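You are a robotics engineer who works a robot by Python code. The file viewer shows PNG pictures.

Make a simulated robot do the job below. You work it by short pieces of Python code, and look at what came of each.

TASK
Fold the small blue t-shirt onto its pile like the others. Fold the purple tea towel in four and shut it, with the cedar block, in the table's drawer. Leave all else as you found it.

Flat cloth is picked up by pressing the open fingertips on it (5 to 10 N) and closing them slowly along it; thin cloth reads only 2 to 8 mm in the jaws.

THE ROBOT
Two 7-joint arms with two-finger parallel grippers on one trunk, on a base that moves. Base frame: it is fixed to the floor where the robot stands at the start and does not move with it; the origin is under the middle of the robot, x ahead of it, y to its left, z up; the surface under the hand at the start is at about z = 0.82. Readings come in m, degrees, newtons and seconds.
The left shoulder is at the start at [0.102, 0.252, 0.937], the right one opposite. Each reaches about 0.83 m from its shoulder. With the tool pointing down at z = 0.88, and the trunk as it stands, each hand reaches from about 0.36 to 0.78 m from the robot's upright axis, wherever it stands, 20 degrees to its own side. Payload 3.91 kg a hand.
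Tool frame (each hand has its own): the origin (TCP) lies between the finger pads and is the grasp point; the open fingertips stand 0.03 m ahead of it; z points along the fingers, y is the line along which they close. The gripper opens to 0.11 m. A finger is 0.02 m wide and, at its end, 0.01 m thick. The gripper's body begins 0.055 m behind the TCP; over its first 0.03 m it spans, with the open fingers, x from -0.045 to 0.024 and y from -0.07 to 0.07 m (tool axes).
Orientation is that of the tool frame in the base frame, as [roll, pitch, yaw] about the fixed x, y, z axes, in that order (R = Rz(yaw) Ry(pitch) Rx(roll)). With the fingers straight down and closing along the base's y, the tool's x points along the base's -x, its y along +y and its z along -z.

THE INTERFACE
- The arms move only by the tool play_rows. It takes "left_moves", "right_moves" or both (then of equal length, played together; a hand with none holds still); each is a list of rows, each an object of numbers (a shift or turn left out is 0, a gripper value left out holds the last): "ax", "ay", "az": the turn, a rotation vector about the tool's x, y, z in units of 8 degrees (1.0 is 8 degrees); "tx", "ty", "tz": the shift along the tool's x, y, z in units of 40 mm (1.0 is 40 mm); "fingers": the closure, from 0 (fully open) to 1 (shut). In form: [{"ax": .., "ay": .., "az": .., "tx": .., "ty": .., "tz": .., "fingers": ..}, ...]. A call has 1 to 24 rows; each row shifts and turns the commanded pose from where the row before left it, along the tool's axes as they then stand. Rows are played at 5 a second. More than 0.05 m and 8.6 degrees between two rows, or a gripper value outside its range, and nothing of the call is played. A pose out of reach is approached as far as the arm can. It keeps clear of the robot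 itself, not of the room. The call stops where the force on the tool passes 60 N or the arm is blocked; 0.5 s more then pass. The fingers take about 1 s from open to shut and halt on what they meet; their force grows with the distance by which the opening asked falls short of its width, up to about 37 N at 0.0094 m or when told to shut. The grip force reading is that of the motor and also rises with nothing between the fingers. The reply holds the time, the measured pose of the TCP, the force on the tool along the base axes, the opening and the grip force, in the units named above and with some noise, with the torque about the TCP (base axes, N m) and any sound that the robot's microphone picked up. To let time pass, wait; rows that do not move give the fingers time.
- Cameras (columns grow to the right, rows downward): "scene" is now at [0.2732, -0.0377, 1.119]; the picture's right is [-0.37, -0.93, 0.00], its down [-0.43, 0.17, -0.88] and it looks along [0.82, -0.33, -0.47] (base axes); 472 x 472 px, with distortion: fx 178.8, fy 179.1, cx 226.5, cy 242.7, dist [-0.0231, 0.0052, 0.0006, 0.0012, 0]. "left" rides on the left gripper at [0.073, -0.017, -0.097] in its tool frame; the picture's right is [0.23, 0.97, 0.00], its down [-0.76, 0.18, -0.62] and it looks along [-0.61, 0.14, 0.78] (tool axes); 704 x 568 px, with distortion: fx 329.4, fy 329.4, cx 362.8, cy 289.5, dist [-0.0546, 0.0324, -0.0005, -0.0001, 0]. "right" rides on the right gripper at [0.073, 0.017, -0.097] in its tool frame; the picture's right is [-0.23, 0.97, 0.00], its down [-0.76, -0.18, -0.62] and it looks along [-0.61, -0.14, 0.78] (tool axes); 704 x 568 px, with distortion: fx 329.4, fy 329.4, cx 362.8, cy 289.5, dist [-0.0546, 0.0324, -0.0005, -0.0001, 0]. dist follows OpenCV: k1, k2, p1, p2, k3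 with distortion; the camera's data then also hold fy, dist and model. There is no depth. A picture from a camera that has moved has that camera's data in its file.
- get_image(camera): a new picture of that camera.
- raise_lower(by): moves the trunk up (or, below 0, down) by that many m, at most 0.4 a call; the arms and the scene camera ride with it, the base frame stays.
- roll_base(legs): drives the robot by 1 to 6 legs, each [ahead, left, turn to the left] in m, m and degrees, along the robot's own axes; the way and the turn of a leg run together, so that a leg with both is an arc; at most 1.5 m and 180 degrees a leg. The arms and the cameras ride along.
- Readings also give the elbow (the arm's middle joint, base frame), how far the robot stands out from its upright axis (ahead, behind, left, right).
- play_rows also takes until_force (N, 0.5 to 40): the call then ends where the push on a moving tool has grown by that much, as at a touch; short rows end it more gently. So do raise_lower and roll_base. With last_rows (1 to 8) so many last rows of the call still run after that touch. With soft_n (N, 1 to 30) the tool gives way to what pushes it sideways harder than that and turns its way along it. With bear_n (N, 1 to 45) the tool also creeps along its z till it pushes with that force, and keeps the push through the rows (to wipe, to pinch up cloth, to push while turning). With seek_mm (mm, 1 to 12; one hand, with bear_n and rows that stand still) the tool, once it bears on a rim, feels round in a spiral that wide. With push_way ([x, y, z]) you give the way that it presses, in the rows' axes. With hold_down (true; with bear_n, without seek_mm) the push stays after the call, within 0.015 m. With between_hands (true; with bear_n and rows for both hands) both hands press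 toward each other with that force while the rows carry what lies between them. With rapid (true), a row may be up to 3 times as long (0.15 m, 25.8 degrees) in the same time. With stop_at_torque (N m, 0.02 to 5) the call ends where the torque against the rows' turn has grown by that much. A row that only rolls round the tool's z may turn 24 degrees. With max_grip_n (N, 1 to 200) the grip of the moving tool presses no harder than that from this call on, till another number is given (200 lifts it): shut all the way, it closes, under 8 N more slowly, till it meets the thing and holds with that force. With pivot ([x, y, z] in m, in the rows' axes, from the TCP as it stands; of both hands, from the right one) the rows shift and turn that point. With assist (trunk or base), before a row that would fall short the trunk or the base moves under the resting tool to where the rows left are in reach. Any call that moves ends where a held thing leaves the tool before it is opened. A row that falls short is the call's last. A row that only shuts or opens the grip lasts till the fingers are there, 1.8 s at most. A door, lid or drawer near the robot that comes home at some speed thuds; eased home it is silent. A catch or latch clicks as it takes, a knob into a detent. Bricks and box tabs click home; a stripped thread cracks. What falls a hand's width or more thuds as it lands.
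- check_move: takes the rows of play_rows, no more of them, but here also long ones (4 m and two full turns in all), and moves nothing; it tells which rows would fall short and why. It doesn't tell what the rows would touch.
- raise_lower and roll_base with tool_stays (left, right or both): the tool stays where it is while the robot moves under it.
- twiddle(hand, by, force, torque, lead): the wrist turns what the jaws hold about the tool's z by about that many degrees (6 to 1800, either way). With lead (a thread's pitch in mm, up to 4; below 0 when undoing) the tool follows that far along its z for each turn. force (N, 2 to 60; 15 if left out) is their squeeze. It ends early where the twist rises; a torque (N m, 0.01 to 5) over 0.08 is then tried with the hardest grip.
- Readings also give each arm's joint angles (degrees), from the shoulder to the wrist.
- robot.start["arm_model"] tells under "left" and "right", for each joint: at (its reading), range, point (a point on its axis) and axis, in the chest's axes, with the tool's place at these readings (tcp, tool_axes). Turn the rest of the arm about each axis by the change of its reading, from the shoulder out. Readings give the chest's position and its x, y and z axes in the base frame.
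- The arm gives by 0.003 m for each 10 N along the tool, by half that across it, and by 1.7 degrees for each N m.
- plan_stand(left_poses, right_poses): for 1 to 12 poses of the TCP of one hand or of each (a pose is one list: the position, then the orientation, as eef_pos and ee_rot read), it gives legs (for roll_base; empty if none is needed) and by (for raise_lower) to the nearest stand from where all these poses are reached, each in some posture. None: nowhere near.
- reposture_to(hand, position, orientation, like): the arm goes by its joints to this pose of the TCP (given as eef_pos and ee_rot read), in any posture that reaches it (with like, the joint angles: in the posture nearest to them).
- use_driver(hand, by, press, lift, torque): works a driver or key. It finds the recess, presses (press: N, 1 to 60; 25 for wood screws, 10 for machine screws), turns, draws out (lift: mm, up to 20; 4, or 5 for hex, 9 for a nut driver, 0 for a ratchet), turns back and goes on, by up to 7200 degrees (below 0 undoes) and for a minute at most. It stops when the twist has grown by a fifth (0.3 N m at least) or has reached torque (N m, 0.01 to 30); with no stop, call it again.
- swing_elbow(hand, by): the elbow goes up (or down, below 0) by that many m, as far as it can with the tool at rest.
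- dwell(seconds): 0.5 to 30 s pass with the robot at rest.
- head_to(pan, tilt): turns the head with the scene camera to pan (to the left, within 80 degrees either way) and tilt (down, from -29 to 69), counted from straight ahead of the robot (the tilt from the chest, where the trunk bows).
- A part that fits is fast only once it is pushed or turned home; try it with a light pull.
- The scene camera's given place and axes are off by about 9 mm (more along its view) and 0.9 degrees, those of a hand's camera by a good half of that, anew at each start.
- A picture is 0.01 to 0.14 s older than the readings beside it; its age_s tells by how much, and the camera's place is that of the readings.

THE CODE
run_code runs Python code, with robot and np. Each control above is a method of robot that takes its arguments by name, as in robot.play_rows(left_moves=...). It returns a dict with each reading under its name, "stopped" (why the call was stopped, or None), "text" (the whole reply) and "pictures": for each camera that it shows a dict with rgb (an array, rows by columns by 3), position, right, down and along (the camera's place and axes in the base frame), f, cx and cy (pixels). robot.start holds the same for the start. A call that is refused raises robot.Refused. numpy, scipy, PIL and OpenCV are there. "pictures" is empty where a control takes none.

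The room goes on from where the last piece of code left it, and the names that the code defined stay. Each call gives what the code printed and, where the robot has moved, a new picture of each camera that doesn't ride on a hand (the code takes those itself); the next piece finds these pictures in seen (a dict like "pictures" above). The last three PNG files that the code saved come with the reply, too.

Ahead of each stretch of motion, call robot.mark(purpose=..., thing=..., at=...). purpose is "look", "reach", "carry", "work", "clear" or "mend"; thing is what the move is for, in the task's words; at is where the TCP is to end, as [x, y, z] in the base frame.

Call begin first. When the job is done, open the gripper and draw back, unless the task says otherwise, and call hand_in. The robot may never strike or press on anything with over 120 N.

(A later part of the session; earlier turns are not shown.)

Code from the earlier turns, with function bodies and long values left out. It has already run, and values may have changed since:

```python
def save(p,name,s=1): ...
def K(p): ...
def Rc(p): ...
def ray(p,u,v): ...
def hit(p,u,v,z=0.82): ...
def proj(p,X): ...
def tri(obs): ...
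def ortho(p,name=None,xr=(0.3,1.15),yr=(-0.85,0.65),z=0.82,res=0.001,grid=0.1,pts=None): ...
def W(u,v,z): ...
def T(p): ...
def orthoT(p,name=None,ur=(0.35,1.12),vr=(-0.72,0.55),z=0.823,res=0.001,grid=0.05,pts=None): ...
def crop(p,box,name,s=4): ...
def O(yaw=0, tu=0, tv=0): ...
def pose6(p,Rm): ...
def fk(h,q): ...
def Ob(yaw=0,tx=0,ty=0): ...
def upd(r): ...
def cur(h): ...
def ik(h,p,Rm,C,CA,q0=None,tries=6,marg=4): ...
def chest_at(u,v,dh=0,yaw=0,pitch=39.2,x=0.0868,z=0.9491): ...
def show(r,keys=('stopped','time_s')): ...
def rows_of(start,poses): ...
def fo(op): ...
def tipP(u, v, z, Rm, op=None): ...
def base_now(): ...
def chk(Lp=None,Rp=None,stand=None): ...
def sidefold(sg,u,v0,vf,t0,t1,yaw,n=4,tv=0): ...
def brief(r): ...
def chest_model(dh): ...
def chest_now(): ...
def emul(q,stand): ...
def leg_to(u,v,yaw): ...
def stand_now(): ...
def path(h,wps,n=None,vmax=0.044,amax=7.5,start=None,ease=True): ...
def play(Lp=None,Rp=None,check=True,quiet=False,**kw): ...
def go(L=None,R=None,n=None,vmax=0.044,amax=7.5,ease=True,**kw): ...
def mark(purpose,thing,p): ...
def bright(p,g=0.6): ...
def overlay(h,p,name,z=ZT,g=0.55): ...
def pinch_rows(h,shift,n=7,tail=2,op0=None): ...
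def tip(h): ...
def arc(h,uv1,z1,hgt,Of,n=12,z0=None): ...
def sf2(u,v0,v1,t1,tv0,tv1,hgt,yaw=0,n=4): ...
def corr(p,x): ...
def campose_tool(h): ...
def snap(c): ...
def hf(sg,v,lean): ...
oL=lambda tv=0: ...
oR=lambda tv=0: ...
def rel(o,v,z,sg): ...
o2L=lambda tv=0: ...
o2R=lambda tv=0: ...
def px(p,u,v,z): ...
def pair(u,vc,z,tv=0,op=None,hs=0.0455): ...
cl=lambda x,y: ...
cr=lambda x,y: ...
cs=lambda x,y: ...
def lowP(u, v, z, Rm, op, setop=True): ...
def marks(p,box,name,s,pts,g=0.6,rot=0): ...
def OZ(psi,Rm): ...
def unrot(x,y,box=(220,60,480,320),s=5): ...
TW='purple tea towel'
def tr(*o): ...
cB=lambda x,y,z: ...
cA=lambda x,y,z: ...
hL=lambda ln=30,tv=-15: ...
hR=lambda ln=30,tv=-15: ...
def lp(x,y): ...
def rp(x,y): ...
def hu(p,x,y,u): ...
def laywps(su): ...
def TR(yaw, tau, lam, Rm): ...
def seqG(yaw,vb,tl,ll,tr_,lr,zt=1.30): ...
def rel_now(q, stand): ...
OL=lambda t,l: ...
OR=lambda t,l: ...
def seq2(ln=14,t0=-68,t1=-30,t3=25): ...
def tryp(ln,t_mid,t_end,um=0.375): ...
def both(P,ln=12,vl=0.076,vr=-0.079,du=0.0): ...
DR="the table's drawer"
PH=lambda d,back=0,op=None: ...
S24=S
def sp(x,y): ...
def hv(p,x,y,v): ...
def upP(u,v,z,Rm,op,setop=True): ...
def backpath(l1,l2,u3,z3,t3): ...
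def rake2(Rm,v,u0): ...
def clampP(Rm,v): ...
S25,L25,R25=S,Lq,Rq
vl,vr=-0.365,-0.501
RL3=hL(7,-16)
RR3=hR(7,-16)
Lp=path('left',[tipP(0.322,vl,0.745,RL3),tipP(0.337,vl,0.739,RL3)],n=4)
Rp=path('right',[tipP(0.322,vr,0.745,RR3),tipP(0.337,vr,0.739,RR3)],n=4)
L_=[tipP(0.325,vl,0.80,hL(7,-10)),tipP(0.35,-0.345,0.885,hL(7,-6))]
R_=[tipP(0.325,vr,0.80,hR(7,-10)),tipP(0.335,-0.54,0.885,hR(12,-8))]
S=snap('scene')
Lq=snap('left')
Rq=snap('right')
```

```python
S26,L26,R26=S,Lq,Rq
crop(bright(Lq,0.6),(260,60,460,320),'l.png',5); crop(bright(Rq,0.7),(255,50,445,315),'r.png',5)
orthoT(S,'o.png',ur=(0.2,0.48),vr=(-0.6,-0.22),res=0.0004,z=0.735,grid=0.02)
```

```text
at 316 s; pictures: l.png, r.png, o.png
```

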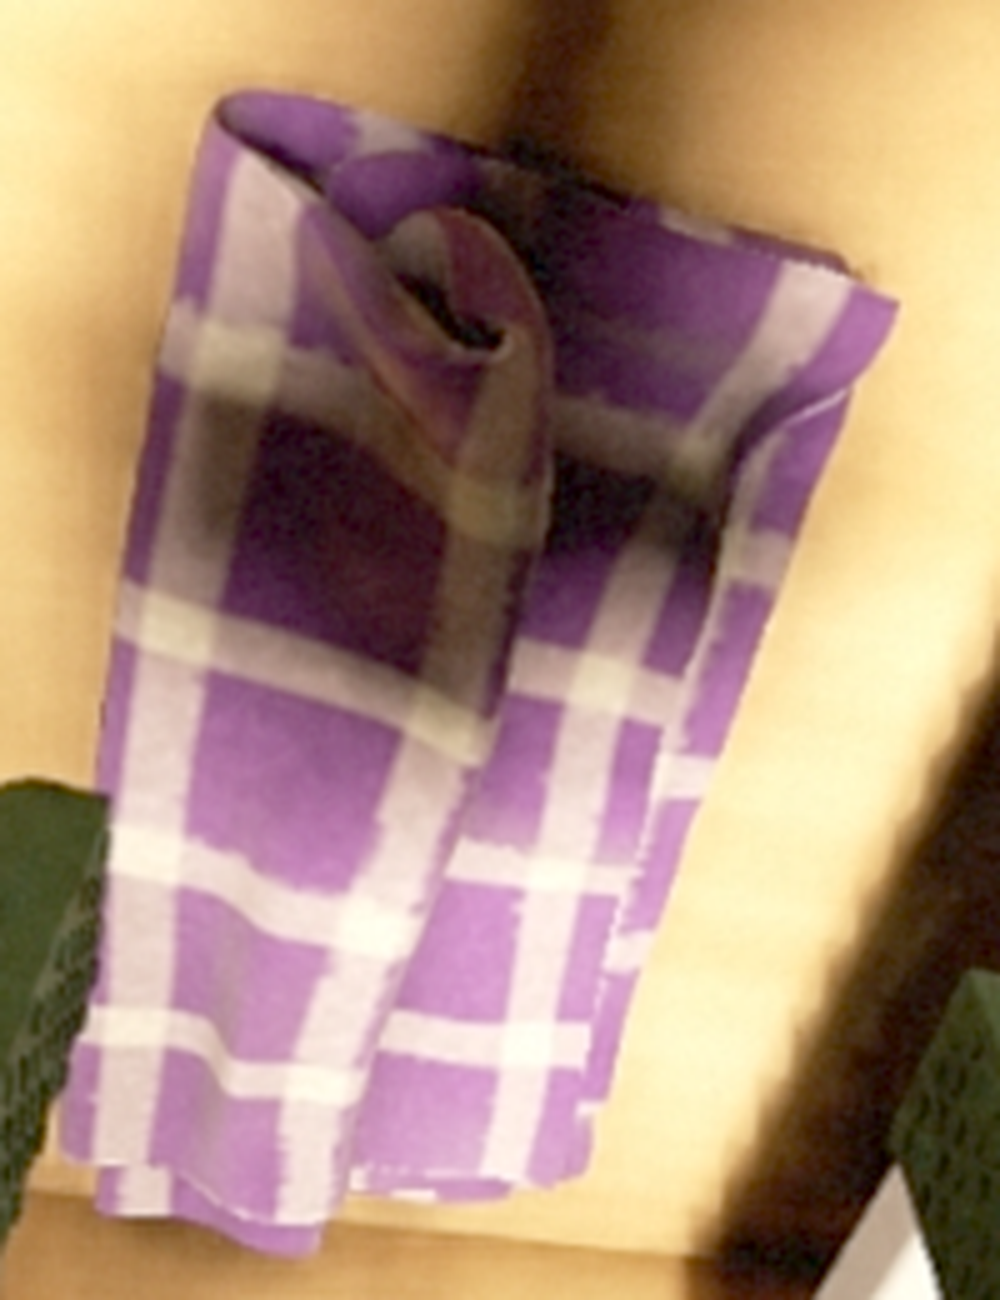

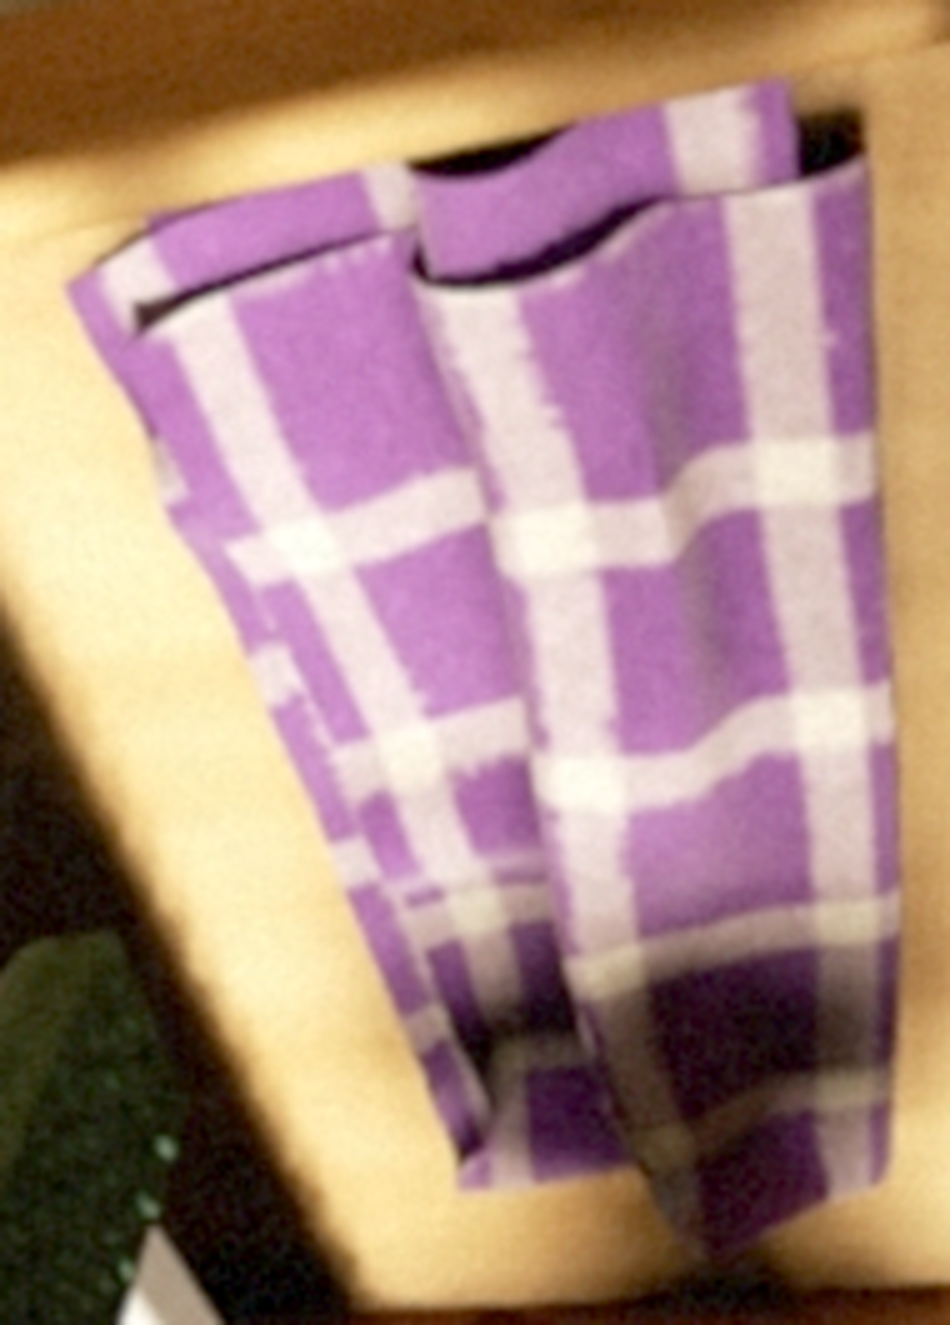

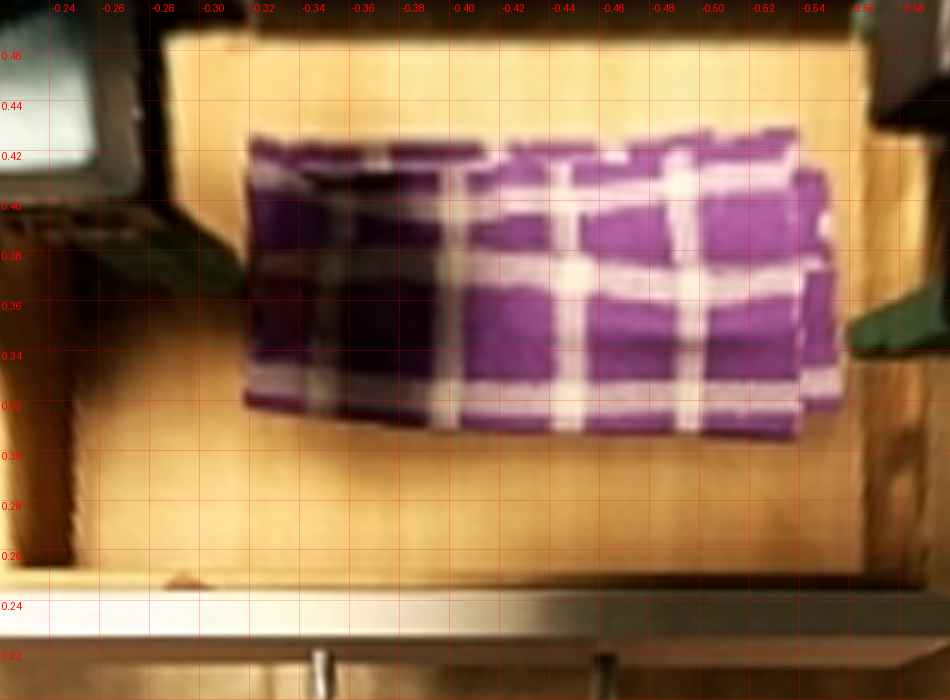

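```python
lp=lambda x,y:(260+x/5-0.4,60+y/5-0.4); rp=lambda x,y:(255+x/5-0.4,50+y/5-0.4)
for a,b in [((490,515),(670,1150)),((450,735),(600,975)),((375,930),(590,785)),((325,1085),(545,540))]: print('spine stripe',tr((Lq,*lp(*a)),(Rq,*rp(*b))))
for a,b in [((228,370),(845,1090)),((165,635),(840,920)),((145,860),(830,720)),((135,1025),(795,470))]: print('fold stripe',tr((Lq,*lp(*a)),(Rq,*rp(*b))))
for a,b in [((607,680),(485,910)),((560,875),(415,755)),((525,1045),(305,550))]: print('top layer',tr((Lq,*lp(*a)),(Rq,*rp(*b))))
```

```text
spine stripe (array([ 0.36 , -0.362,  0.762]), [0.0013, 0.0013])
spine stripe (array([ 0.366, -0.407,  0.752]), [0.0029, 0.0029])
spine stripe (array([ 0.359, -0.452,  0.751]), [0.0017, 0.0017])
spine stripe (array([ 0.357, -0.499,  0.748]), [0.0019, 0.0019])
fold stripe (array([ 0.321, -0.355,  0.744]), [0.0028, 0.0028])
fold stripe (array([ 0.317, -0.403,  0.741]), [0.0038, 0.0038])
fold stripe (array([ 0.316, -0.451,  0.74 ]), [0.0023, 0.0023])
fold stripe (array([ 0.317, -0.497,  0.737]), [0.0022, 0.0022])
top layer (array([ 0.395, -0.405,  0.727]), [0.0012, 0.0012])
top layer (array([ 0.397, -0.449,  0.73 ]), [0.0014, 0.0014])
top layer (array([ 0.402, -0.495,  0.731]), [0.0025, 0.0025])
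at 316 s; pictures: none, as the robot has not moved
```

```python
BL='the cedar block'
L_=[tipP(0.47,-0.31,0.925,O(-104,-3,-4),0.09),tipP(0.628,-0.308,0.895,O(-121,0,0),0.105)]
R_=[tipP(0.36,-0.50,0.885,O(48,5,-4),0.095),tipP(0.388,-0.437,0.83,O(5,0,0),0.108),tipP(0.390,-0.435,0.775,O(0,0,0),0.108)]
mark('mend',TW,tipP(0.39,-0.435,0.735,O(0)))
go(L=L_,R=R_)
Lq=snap('left'); overlay('left',Lq,'l.png',z=0.83,g=0.9)
Rq=snap('right'); overlay('right',Rq,'r.png',z=0.733,g=0.7)
```

```text
stopped: None t 319.0
left T [ 0.6278 -0.3099  0.9256] rot [180.0, -0.1, 48.3] F [0.0, 0.0, -0.2] open 0.1055 g 0.0 q [115.5, 9.7, -91.8, 43.3, 90.5, -87.6, -87.4] elb [ 0.36 -0.16  1.13]
right T [ 0.3902 -0.4352  0.8048] rot [-179.8, 0.0, 169.5] F [-0.4, 1.0, -1.4] open 0.1084 g 0.1 q [95.2, 12.5, -89.3, 96.3, 68.6, -88.5, 83.9] elb [ 0.33 -0.74  1.02]
at 319 s; pictures: scene, l.png, r.png
```

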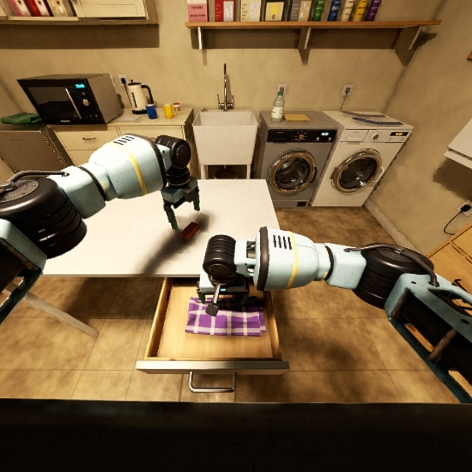

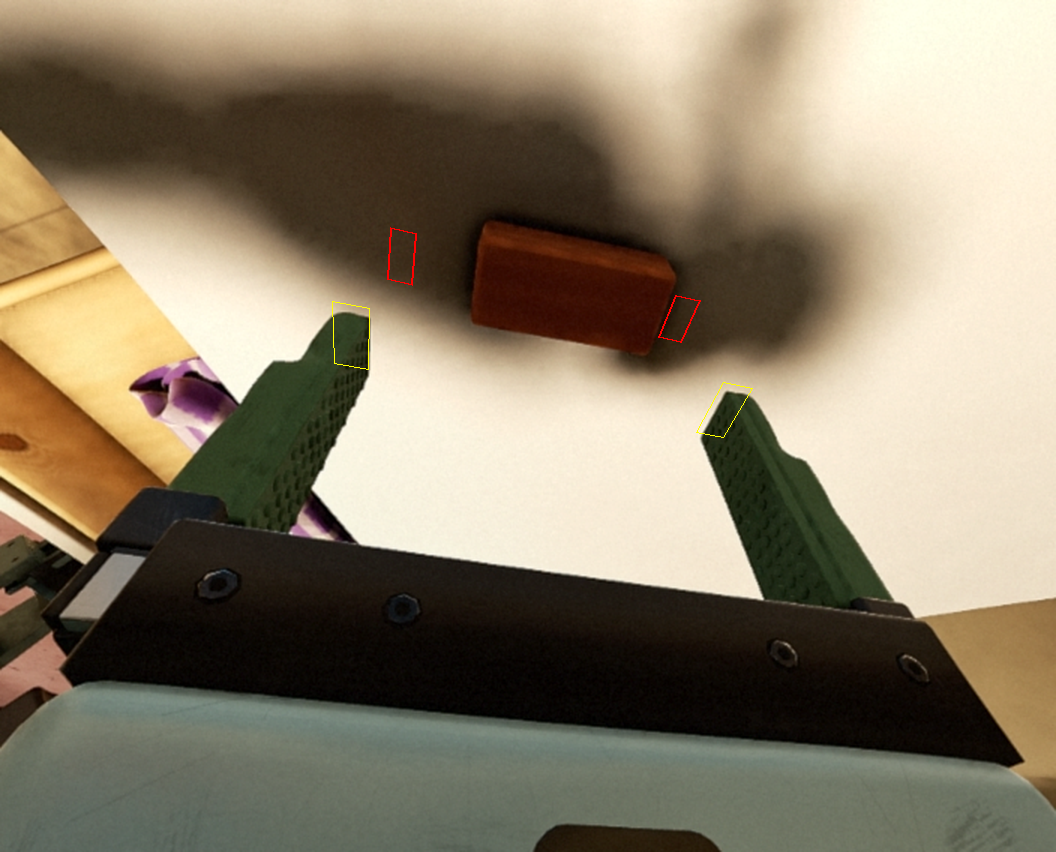

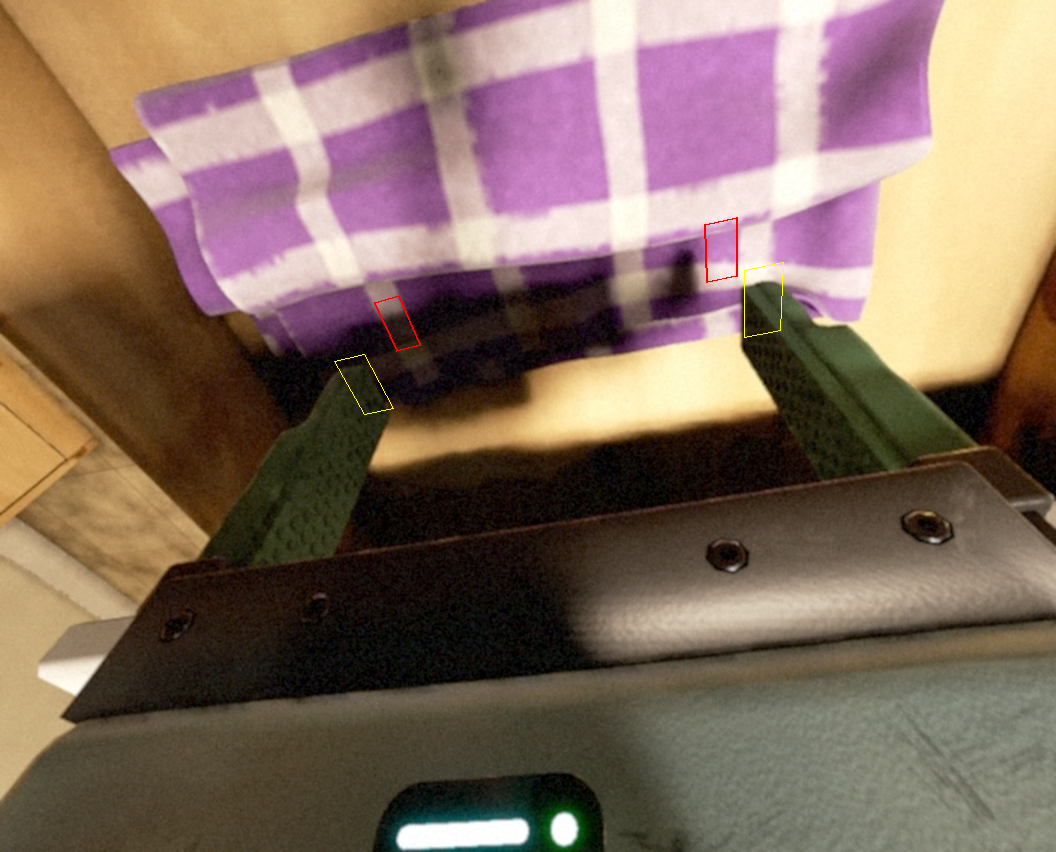

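```python
L27=Lq
v0=-0.435
Rp=path('right',[tipP(0.391,v0,0.7355,O(0))],n=3)
Rp+=path('right',[tipP(0.36,v0,0.736,O(0,0,4)),tipP(0.325,v0,0.738,O(0,0,10)),tipP(0.293,v0,0.742,O(0,0,12))],n=8,start=Rp[-1][:2])
mark('mend',TW,Rp[-1])
play(Rp=Rp)
Rq=snap('right'); save(bright(Rq,0.7),'r.png',1.2)
Lq=snap('left'); crop(bright(Lq,0.7),(0,150,260,380),'l.png',3)
```

```text
stopped: None t 321.6
left T [ 0.6278 -0.3098  0.9253] rot [180.0, -0.1, 48.3] F [-0.2, -0.1, -0.2] open 0.1055 g 0.1 q [115.6, 9.8, -91.8, 43.5, 90.5, -87.7, -87.3] elb [ 0.36 -0.16  1.13]
right T [ 0.2994 -0.4348  0.7709] rot [179.6, -11.7, 169.8] F [-0.7, 1.3, -0.9] open 0.1084 g 0.1 q [88.8, 13.6, -91.6, 103.2, 73.3, -88.1, 89.6] elb [ 0.31 -0.74  0.98]
at 322 s; pictures: scene, r.png, l.png
```

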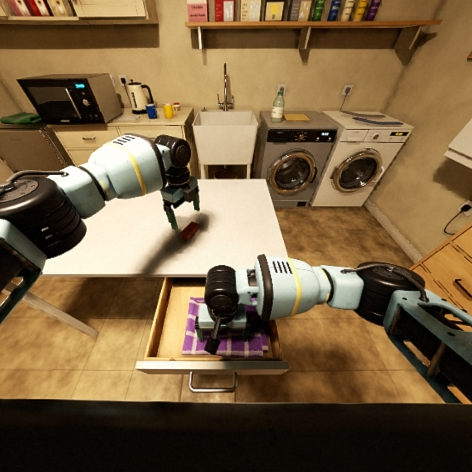

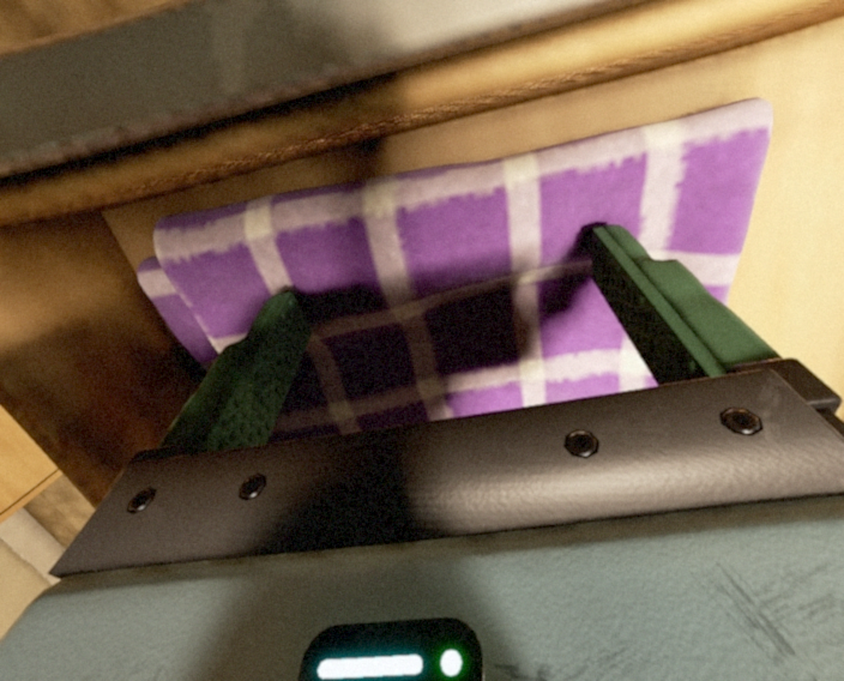

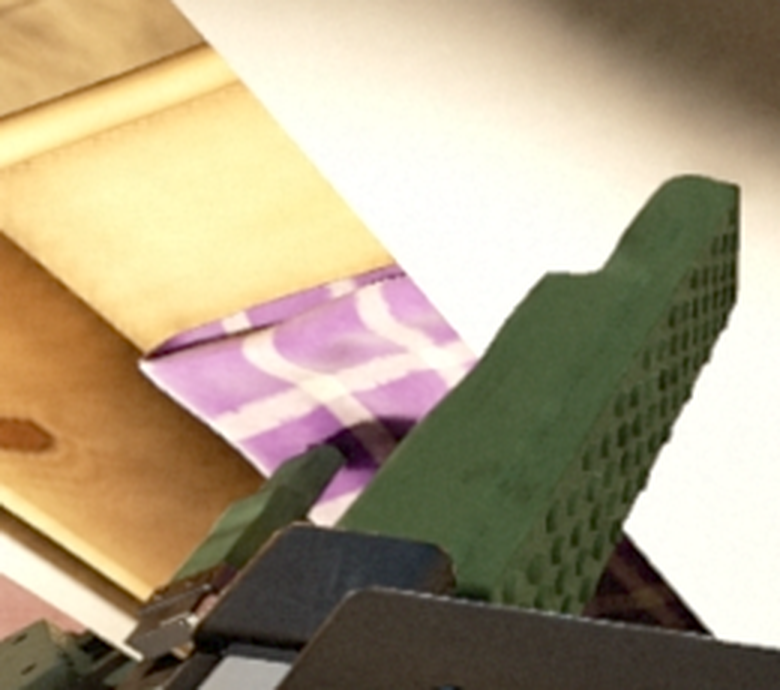

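```python
crop(bright(L27,0.5),(290,125,480,260),'l.png',6)
C=[]
for a,b in [((487,250),(662,38)),((668,280),(691,114)),((648,355),(652,153)),((472,322),(617,78))]:
    x=tr((L27,a[0]/1.5,a[1]/1.5),(L25,b[0]/1.2,b[1]/1.2)); print(x); C.append(x[0])
C=np.array(C); print(C.mean(0)); d=(C[1]+C[2]-C[0]-C[3])/2; print(np.linalg.norm(d),np.degrees(np.arctan2(d[1],d[0])),np.linalg.norm(C[0]-C[3]))
```

```text
(array([ 0.613, -0.283,  0.839]), [0.0017, 0.0017])
(array([ 0.674, -0.317,  0.84 ]), [0.0002, 0.0002])
(array([ 0.661, -0.348,  0.838]), [0.0004, 0.0004])
(array([ 0.595, -0.309,  0.836]), [0.002, 0.002])
[ 0.63575 -0.31425  0.83825]
0.07325810535360577 -29.890424877659555 0.03176476034853721
at 322 s; pictures: l.png
```

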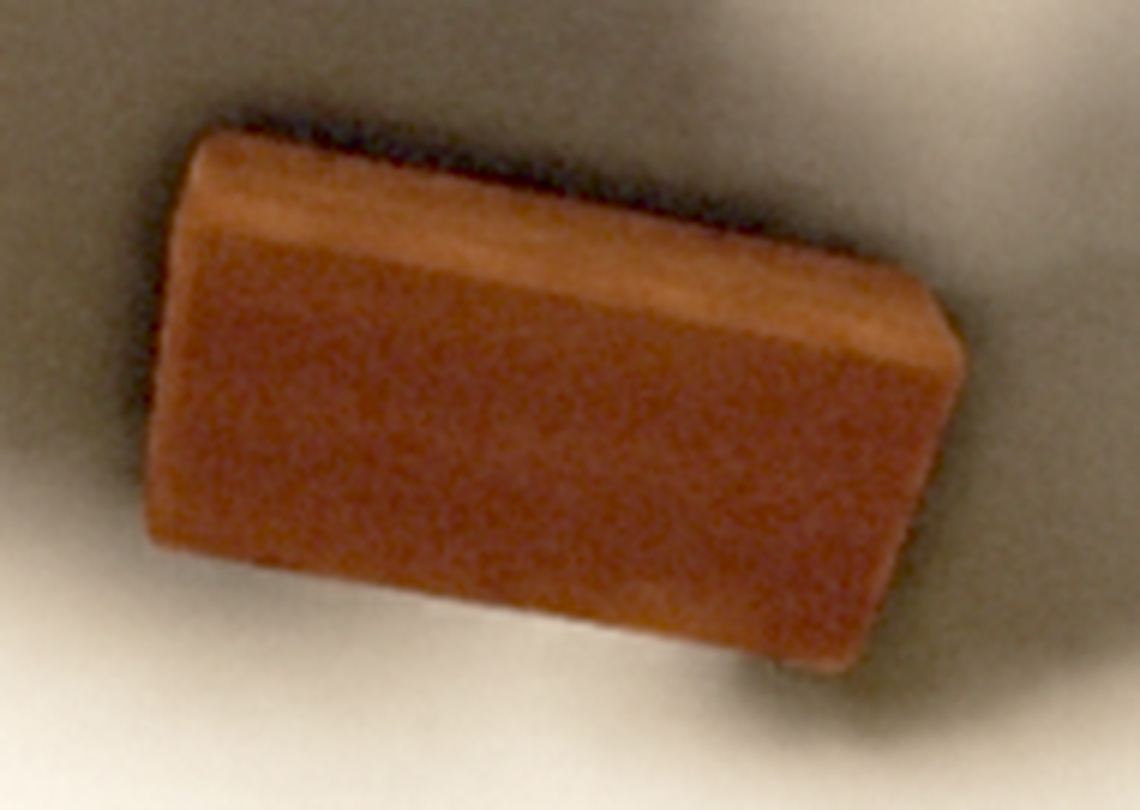

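```python
def pushw(v,t0,ln):
    return [tipP(0.29,-0.44,0.82,O(0,0,12)),tipP(0.215,v+0.02,0.835,O(0,ln,t0)),tipP(0.188,v,0.81,O(0,ln,t0)),tipP(0.188,v,0.762,O(0,ln,t0)),tipP(0.30,v,0.76,O(0,ln/2,0)),tipP(0.39,v,0.757,O(0,0,-22)),tipP(0.454,v,0.755,O(0,0,-32))]
for a in [(-0.52,15,0),(-0.52,22,0),(-0.52,12,12),(-0.54,20,10)]:
    print(a,brief(chk(None,path('right',pushw(*a),n=24))))
```

```text
(-0.52, 15, 0) OK every row is in reach
(-0.52, 22, 0) OK every row is in reach
(-0.52, 12, 12) OK every row is in reach
(-0.54, 20, 10) OK every row is in reach
at 322 s; pictures: scene
```

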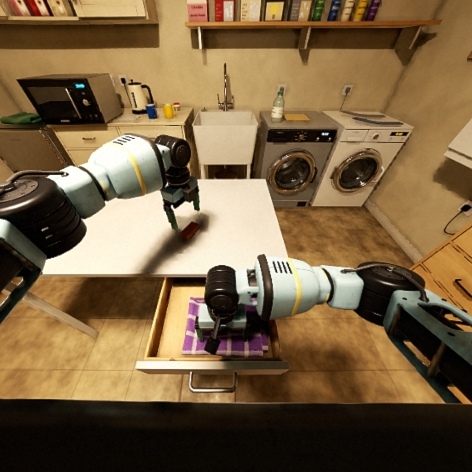

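```python
OB=O(-120,0,0)
n=12
Lp=path('left',[tipP(0.636,-0.314,0.855,OB),tipP(0.636,-0.314,0.8245,OB)],n=6)
Lp+=[tipP(0.636,-0.314,0.8245,OB,op) for op in (0.092,0.08,0.07,0.06,0.055,0.055)]
Rp=path('right',[tipP(0.293,-0.435,0.80,O(0,0,12),0.108),tipP(0.26,-0.47,0.845,O(0,3,14),0.05),tipP(0.195,-0.52,0.835,O(0,8,15),0.0)],n=n)
mark('reach',BL,Lp[-1])
play(Lp,Rp)
Lq=snap('left'); save(bright(Lq,0.7),'l.png',1.2)
S=snap('scene'); crop(bright(S,0.7),(120,200,350,400),'s.png',5)
Rq=snap('right'); save(bright(Rq,0.7),'r.png',1.2)
```

```text
stopped: None t 324.4
left T [ 0.6365 -0.3138  0.8546] rot [-179.9, 0.2, 49.5] F [-0.1, -0.1, -0.1] open 0.0738 g 36.9 q [108.9, 3.8, -91.5, 31.1, 87.8, -82.2, -92.3] elb [ 0.35 -0.2   1.09]
right T [ 0.203  -0.5235  0.8647] rot [172.2, -15.0, 169.8] F [-0.4, 1.1, -1.0] open 0.0 g 29.4 q [88.5, 33.5, -83.0, 138.1, 80.4, -90.5, 102.8] elb [ 0.28 -0.85  1.  ]
at 324 s; pictures: scene, l.png, s.png, r.png
```

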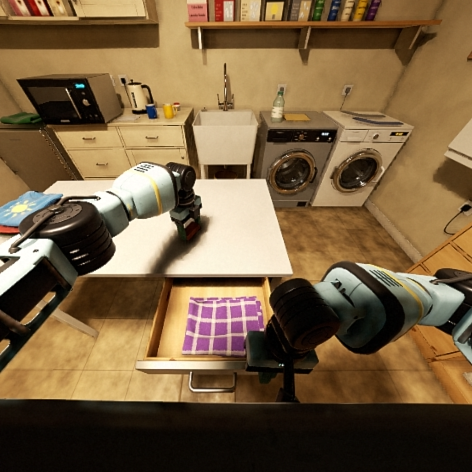

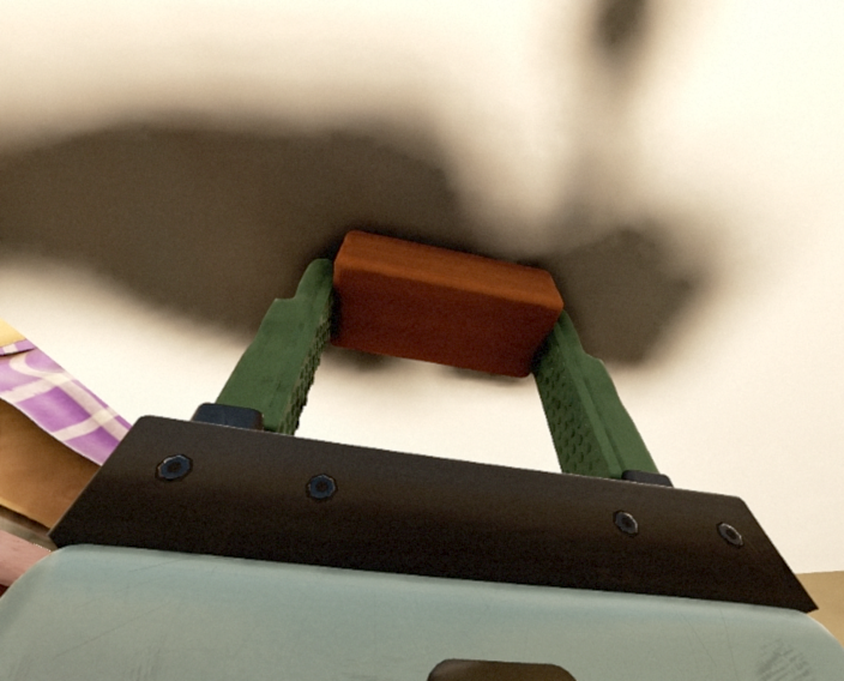

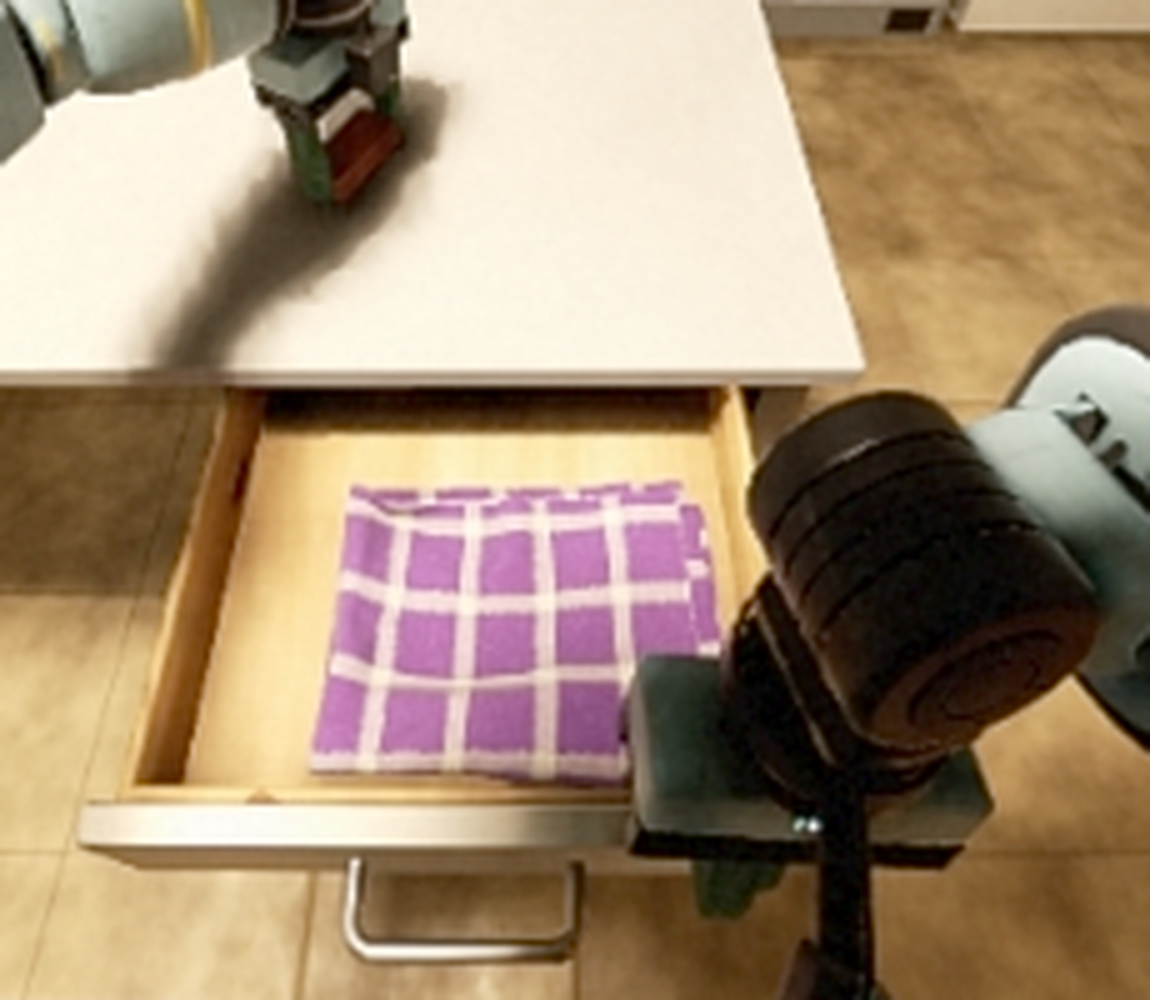

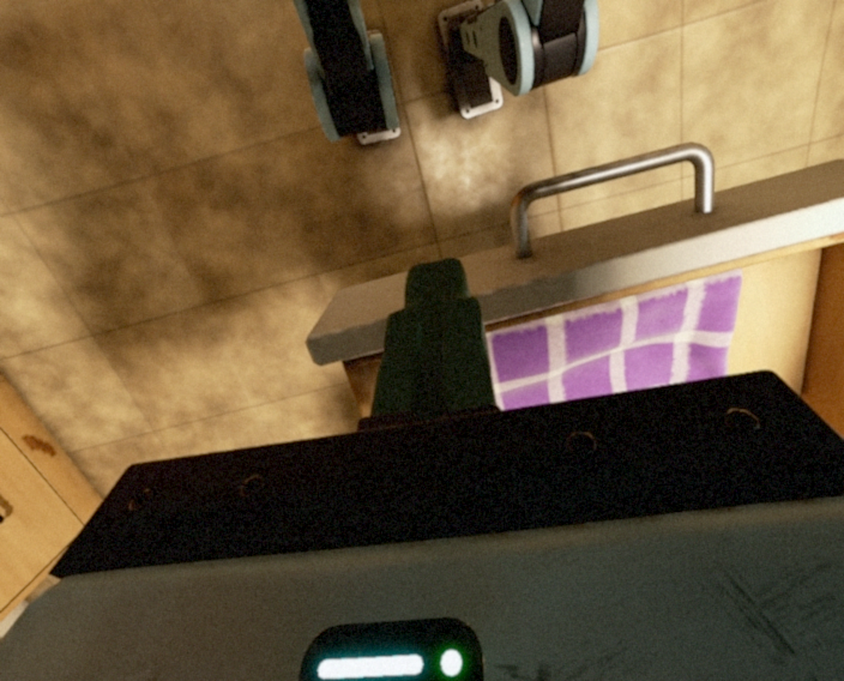

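```python
OD=O(-90,0,0)
L_=[tipP(0.625,-0.313,0.865,O(-119,0,0)),tipP(0.47,-0.292,0.875,O(-101,0,0)),tipP(0.36,-0.281,0.845,OD),tipP(0.345,-0.280,0.78,OD),tipP(0.345,-0.280,0.738,OD)]
mark('carry',BL,tipP(0.345,-0.28,0.7265,OD))
go(L=L_,vmax=0.038,quiet=True)
r=play(Lp=path('left',[tipP(0.345,-0.280,0.718,OD)],n=7,ease=False),until_force=3); print(tip('left'))
Lq=snap('left'); save(bright(Lq,0.7),'l.png',1.2)
```

```text
stopped: stopped in row 7 (left hand): the force on the tool changed by as much as was asked; the commanded pose now lies on the row's line, as far along as the tool got t 329.9
left T [ 0.3456 -0.2798  0.7507] rot [-179.8, -0.3, 79.9] F [-0.2, -0.2, 0.4] open 0.0738 g 36.5 q [99.1, 40.0, -106.1, 116.4, 64.8, -72.8, -7.2] elb [0.28 0.   1.05]
right T [ 0.2031 -0.5236  0.8647] rot [172.3, -15.0, 169.8] F [-0.4, 1.1, -1.2] open 0.0 g 28.6 q [88.4, 33.5, -83.1, 138.0, 80.3, -90.4, 102.7] elb [ 0.28 -0.85  1.  ]
[ 0.34548331 -0.27965496  0.72070059]
at 330 s; pictures: scene, l.png
```

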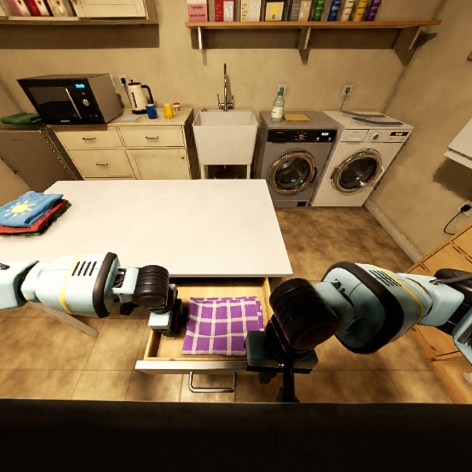

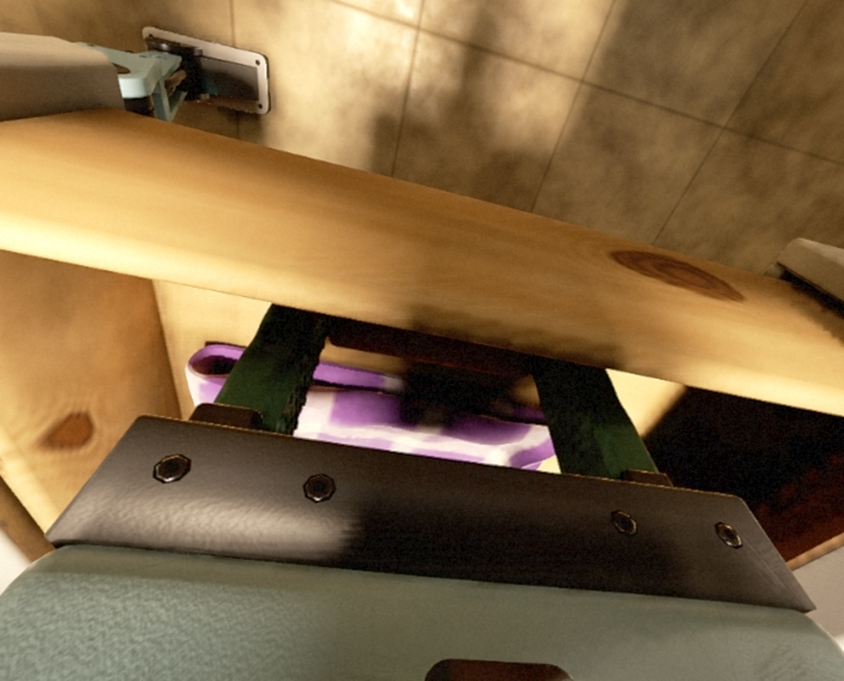

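```python
t0=tip('left')
Lp=[tipP(t0[0],t0[1],t0[2]+0.0005,OD,op) for op in (0.08,0.09,0.096)]
Lp+=path('left',[tipP(t0[0],t0[1],0.80,OD),tipP(0.35,-0.235,0.90,hL(6,-4)),tipP(0.37,-0.17,0.95,hL(10,-8))],start=Lp[-1][:2],n=8)
Rp=[cur('right')+(None,)]*5+path('right',[tipP(0.187,-0.512,0.805,O(0,6,15)),tipP(0.187,-0.508,0.762,O(0,5,15))],n=6)
mark('clear',BL,Lp[-1])
play(Lp,Rp)
S=snap('scene'); crop(bright(S,0.7),(120,220,350,400),'s.png',5); S28=S
Lq=snap('left'); save(bright(Lq,0.7),'l.png',1.4); L28=Lq
Rq=snap('right'); save(bright(Rq,0.7),'r.png',1)
```

```text
stopped: None t 332.5
left T [ 0.3656 -0.1638  0.9793] rot [171.7, 10.1, 77.9] F [-0.1, 0.1, -0.1] open 0.0958 g 0.0 q [119.0, 71.8, -86.6, 130.7, 92.3, -80.7, -31.7] elb [0.16 0.12 1.14]
right T [ 0.1949 -0.5107  0.7906] rot [175.2, -14.9, 169.7] F [-0.5, 1.7, -1.5] open 0.0 g 28.9 q [81.8, 30.0, -91.2, 130.8, 68.6, -88.2, 100.2] elb [ 0.27 -0.83  0.96]
at 332 s; pictures: scene, s.png, l.png, r.png
```

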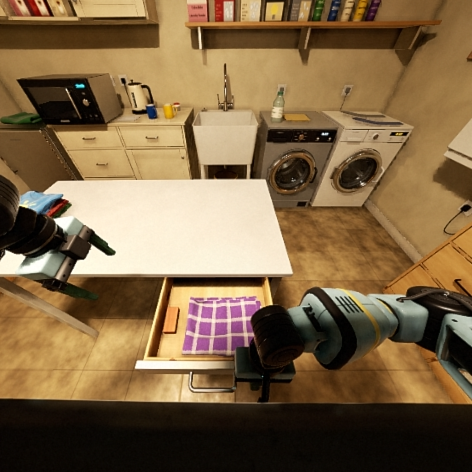

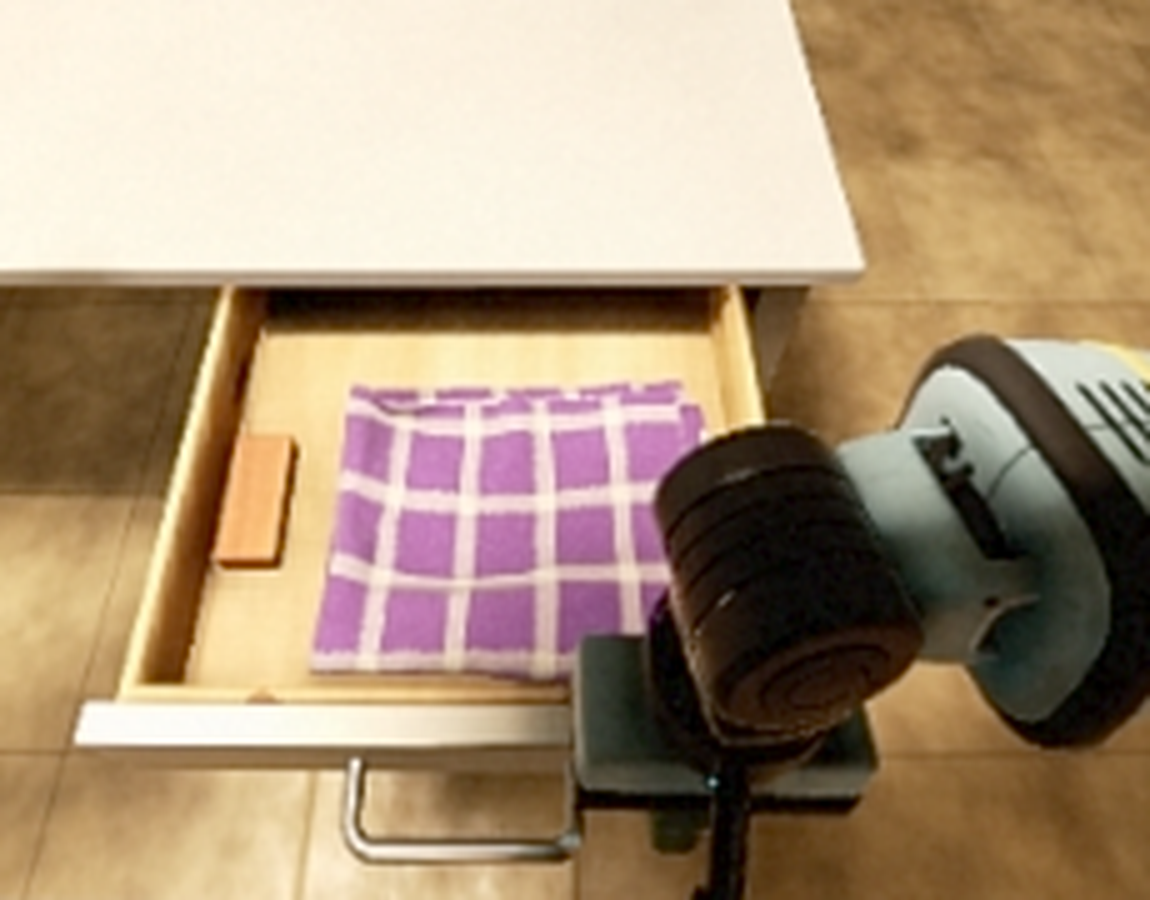

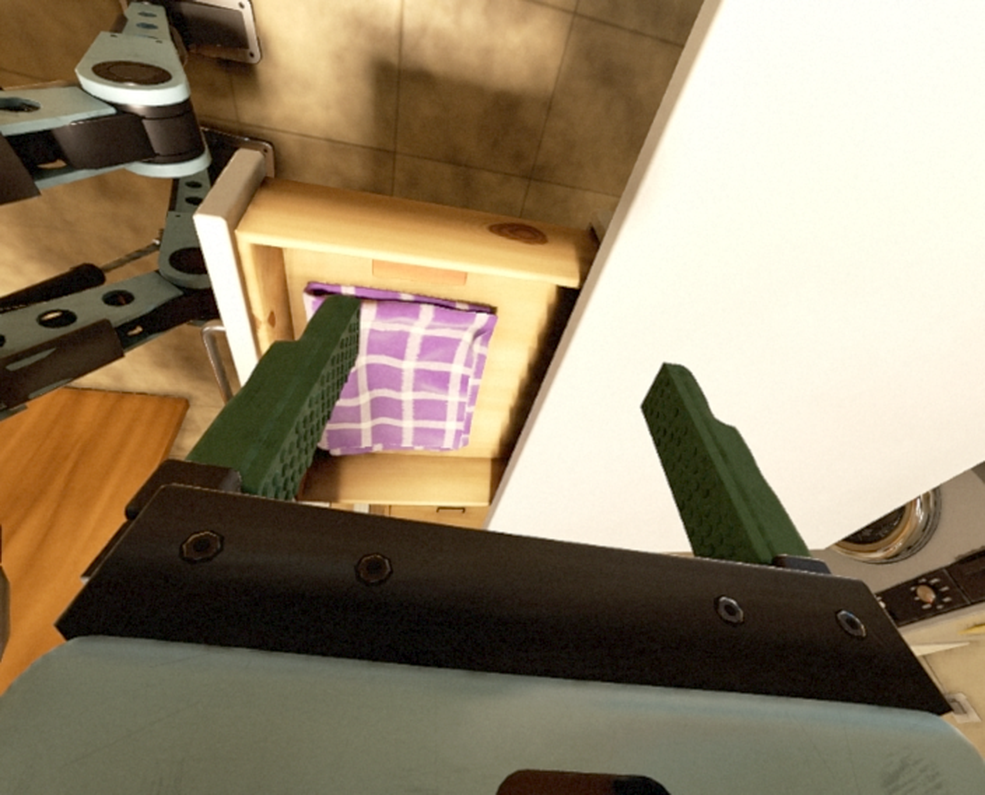

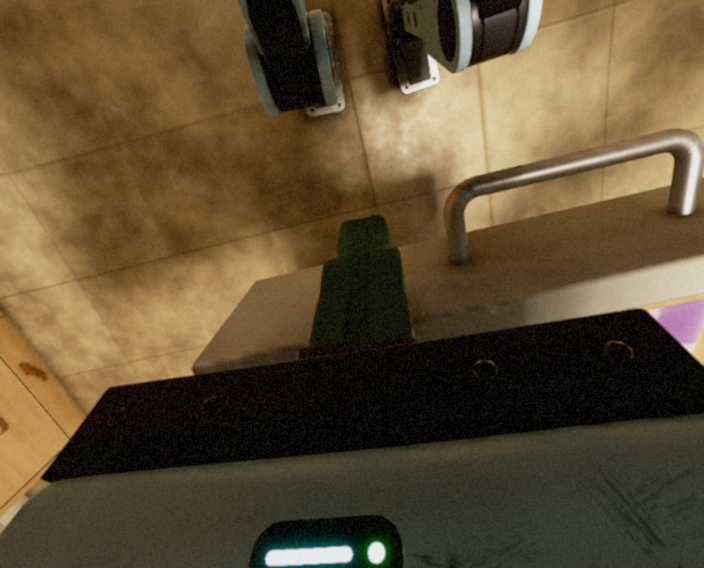

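```python
vp=-0.508
mark('work',DR,tipP(0.454,vp,0.755,O(0,0,-32)))
r=go(R=[tipP(0.25,vp,0.761,O(0,3,6)),tipP(0.33,vp,0.759,O(0,0,-10))],vmax=0.022)
S=snap('scene'); crop(bright(S,0.7),(120,220,350,400),'s.png',4)
Lq=snap('left'); crop(bright(Lq,0.7),(150,100,500,400),'l.png',3)
```

```text
stopped: None t 334.4
left T [ 0.3653 -0.1644  0.9794] rot [171.6, 10.0, 77.9] F [0.0, 0.0, 0.1] open 0.0958 g 0.1 q [118.9, 71.7, -86.7, 130.7, 92.2, -80.7, -31.5] elb [0.16 0.12 1.14]
right T [ 0.3248 -0.5084  0.7884] rot [179.7, 10.0, 169.4] F [-3.7, 1.0, -2.2] open 0.0 g 29.1 q [90.0, 26.8, -94.1, 121.7, 51.2, -89.8, 96.0] elb [ 0.3  -0.82  0.99]
at 334 s; pictures: scene, s.png, l.png
```

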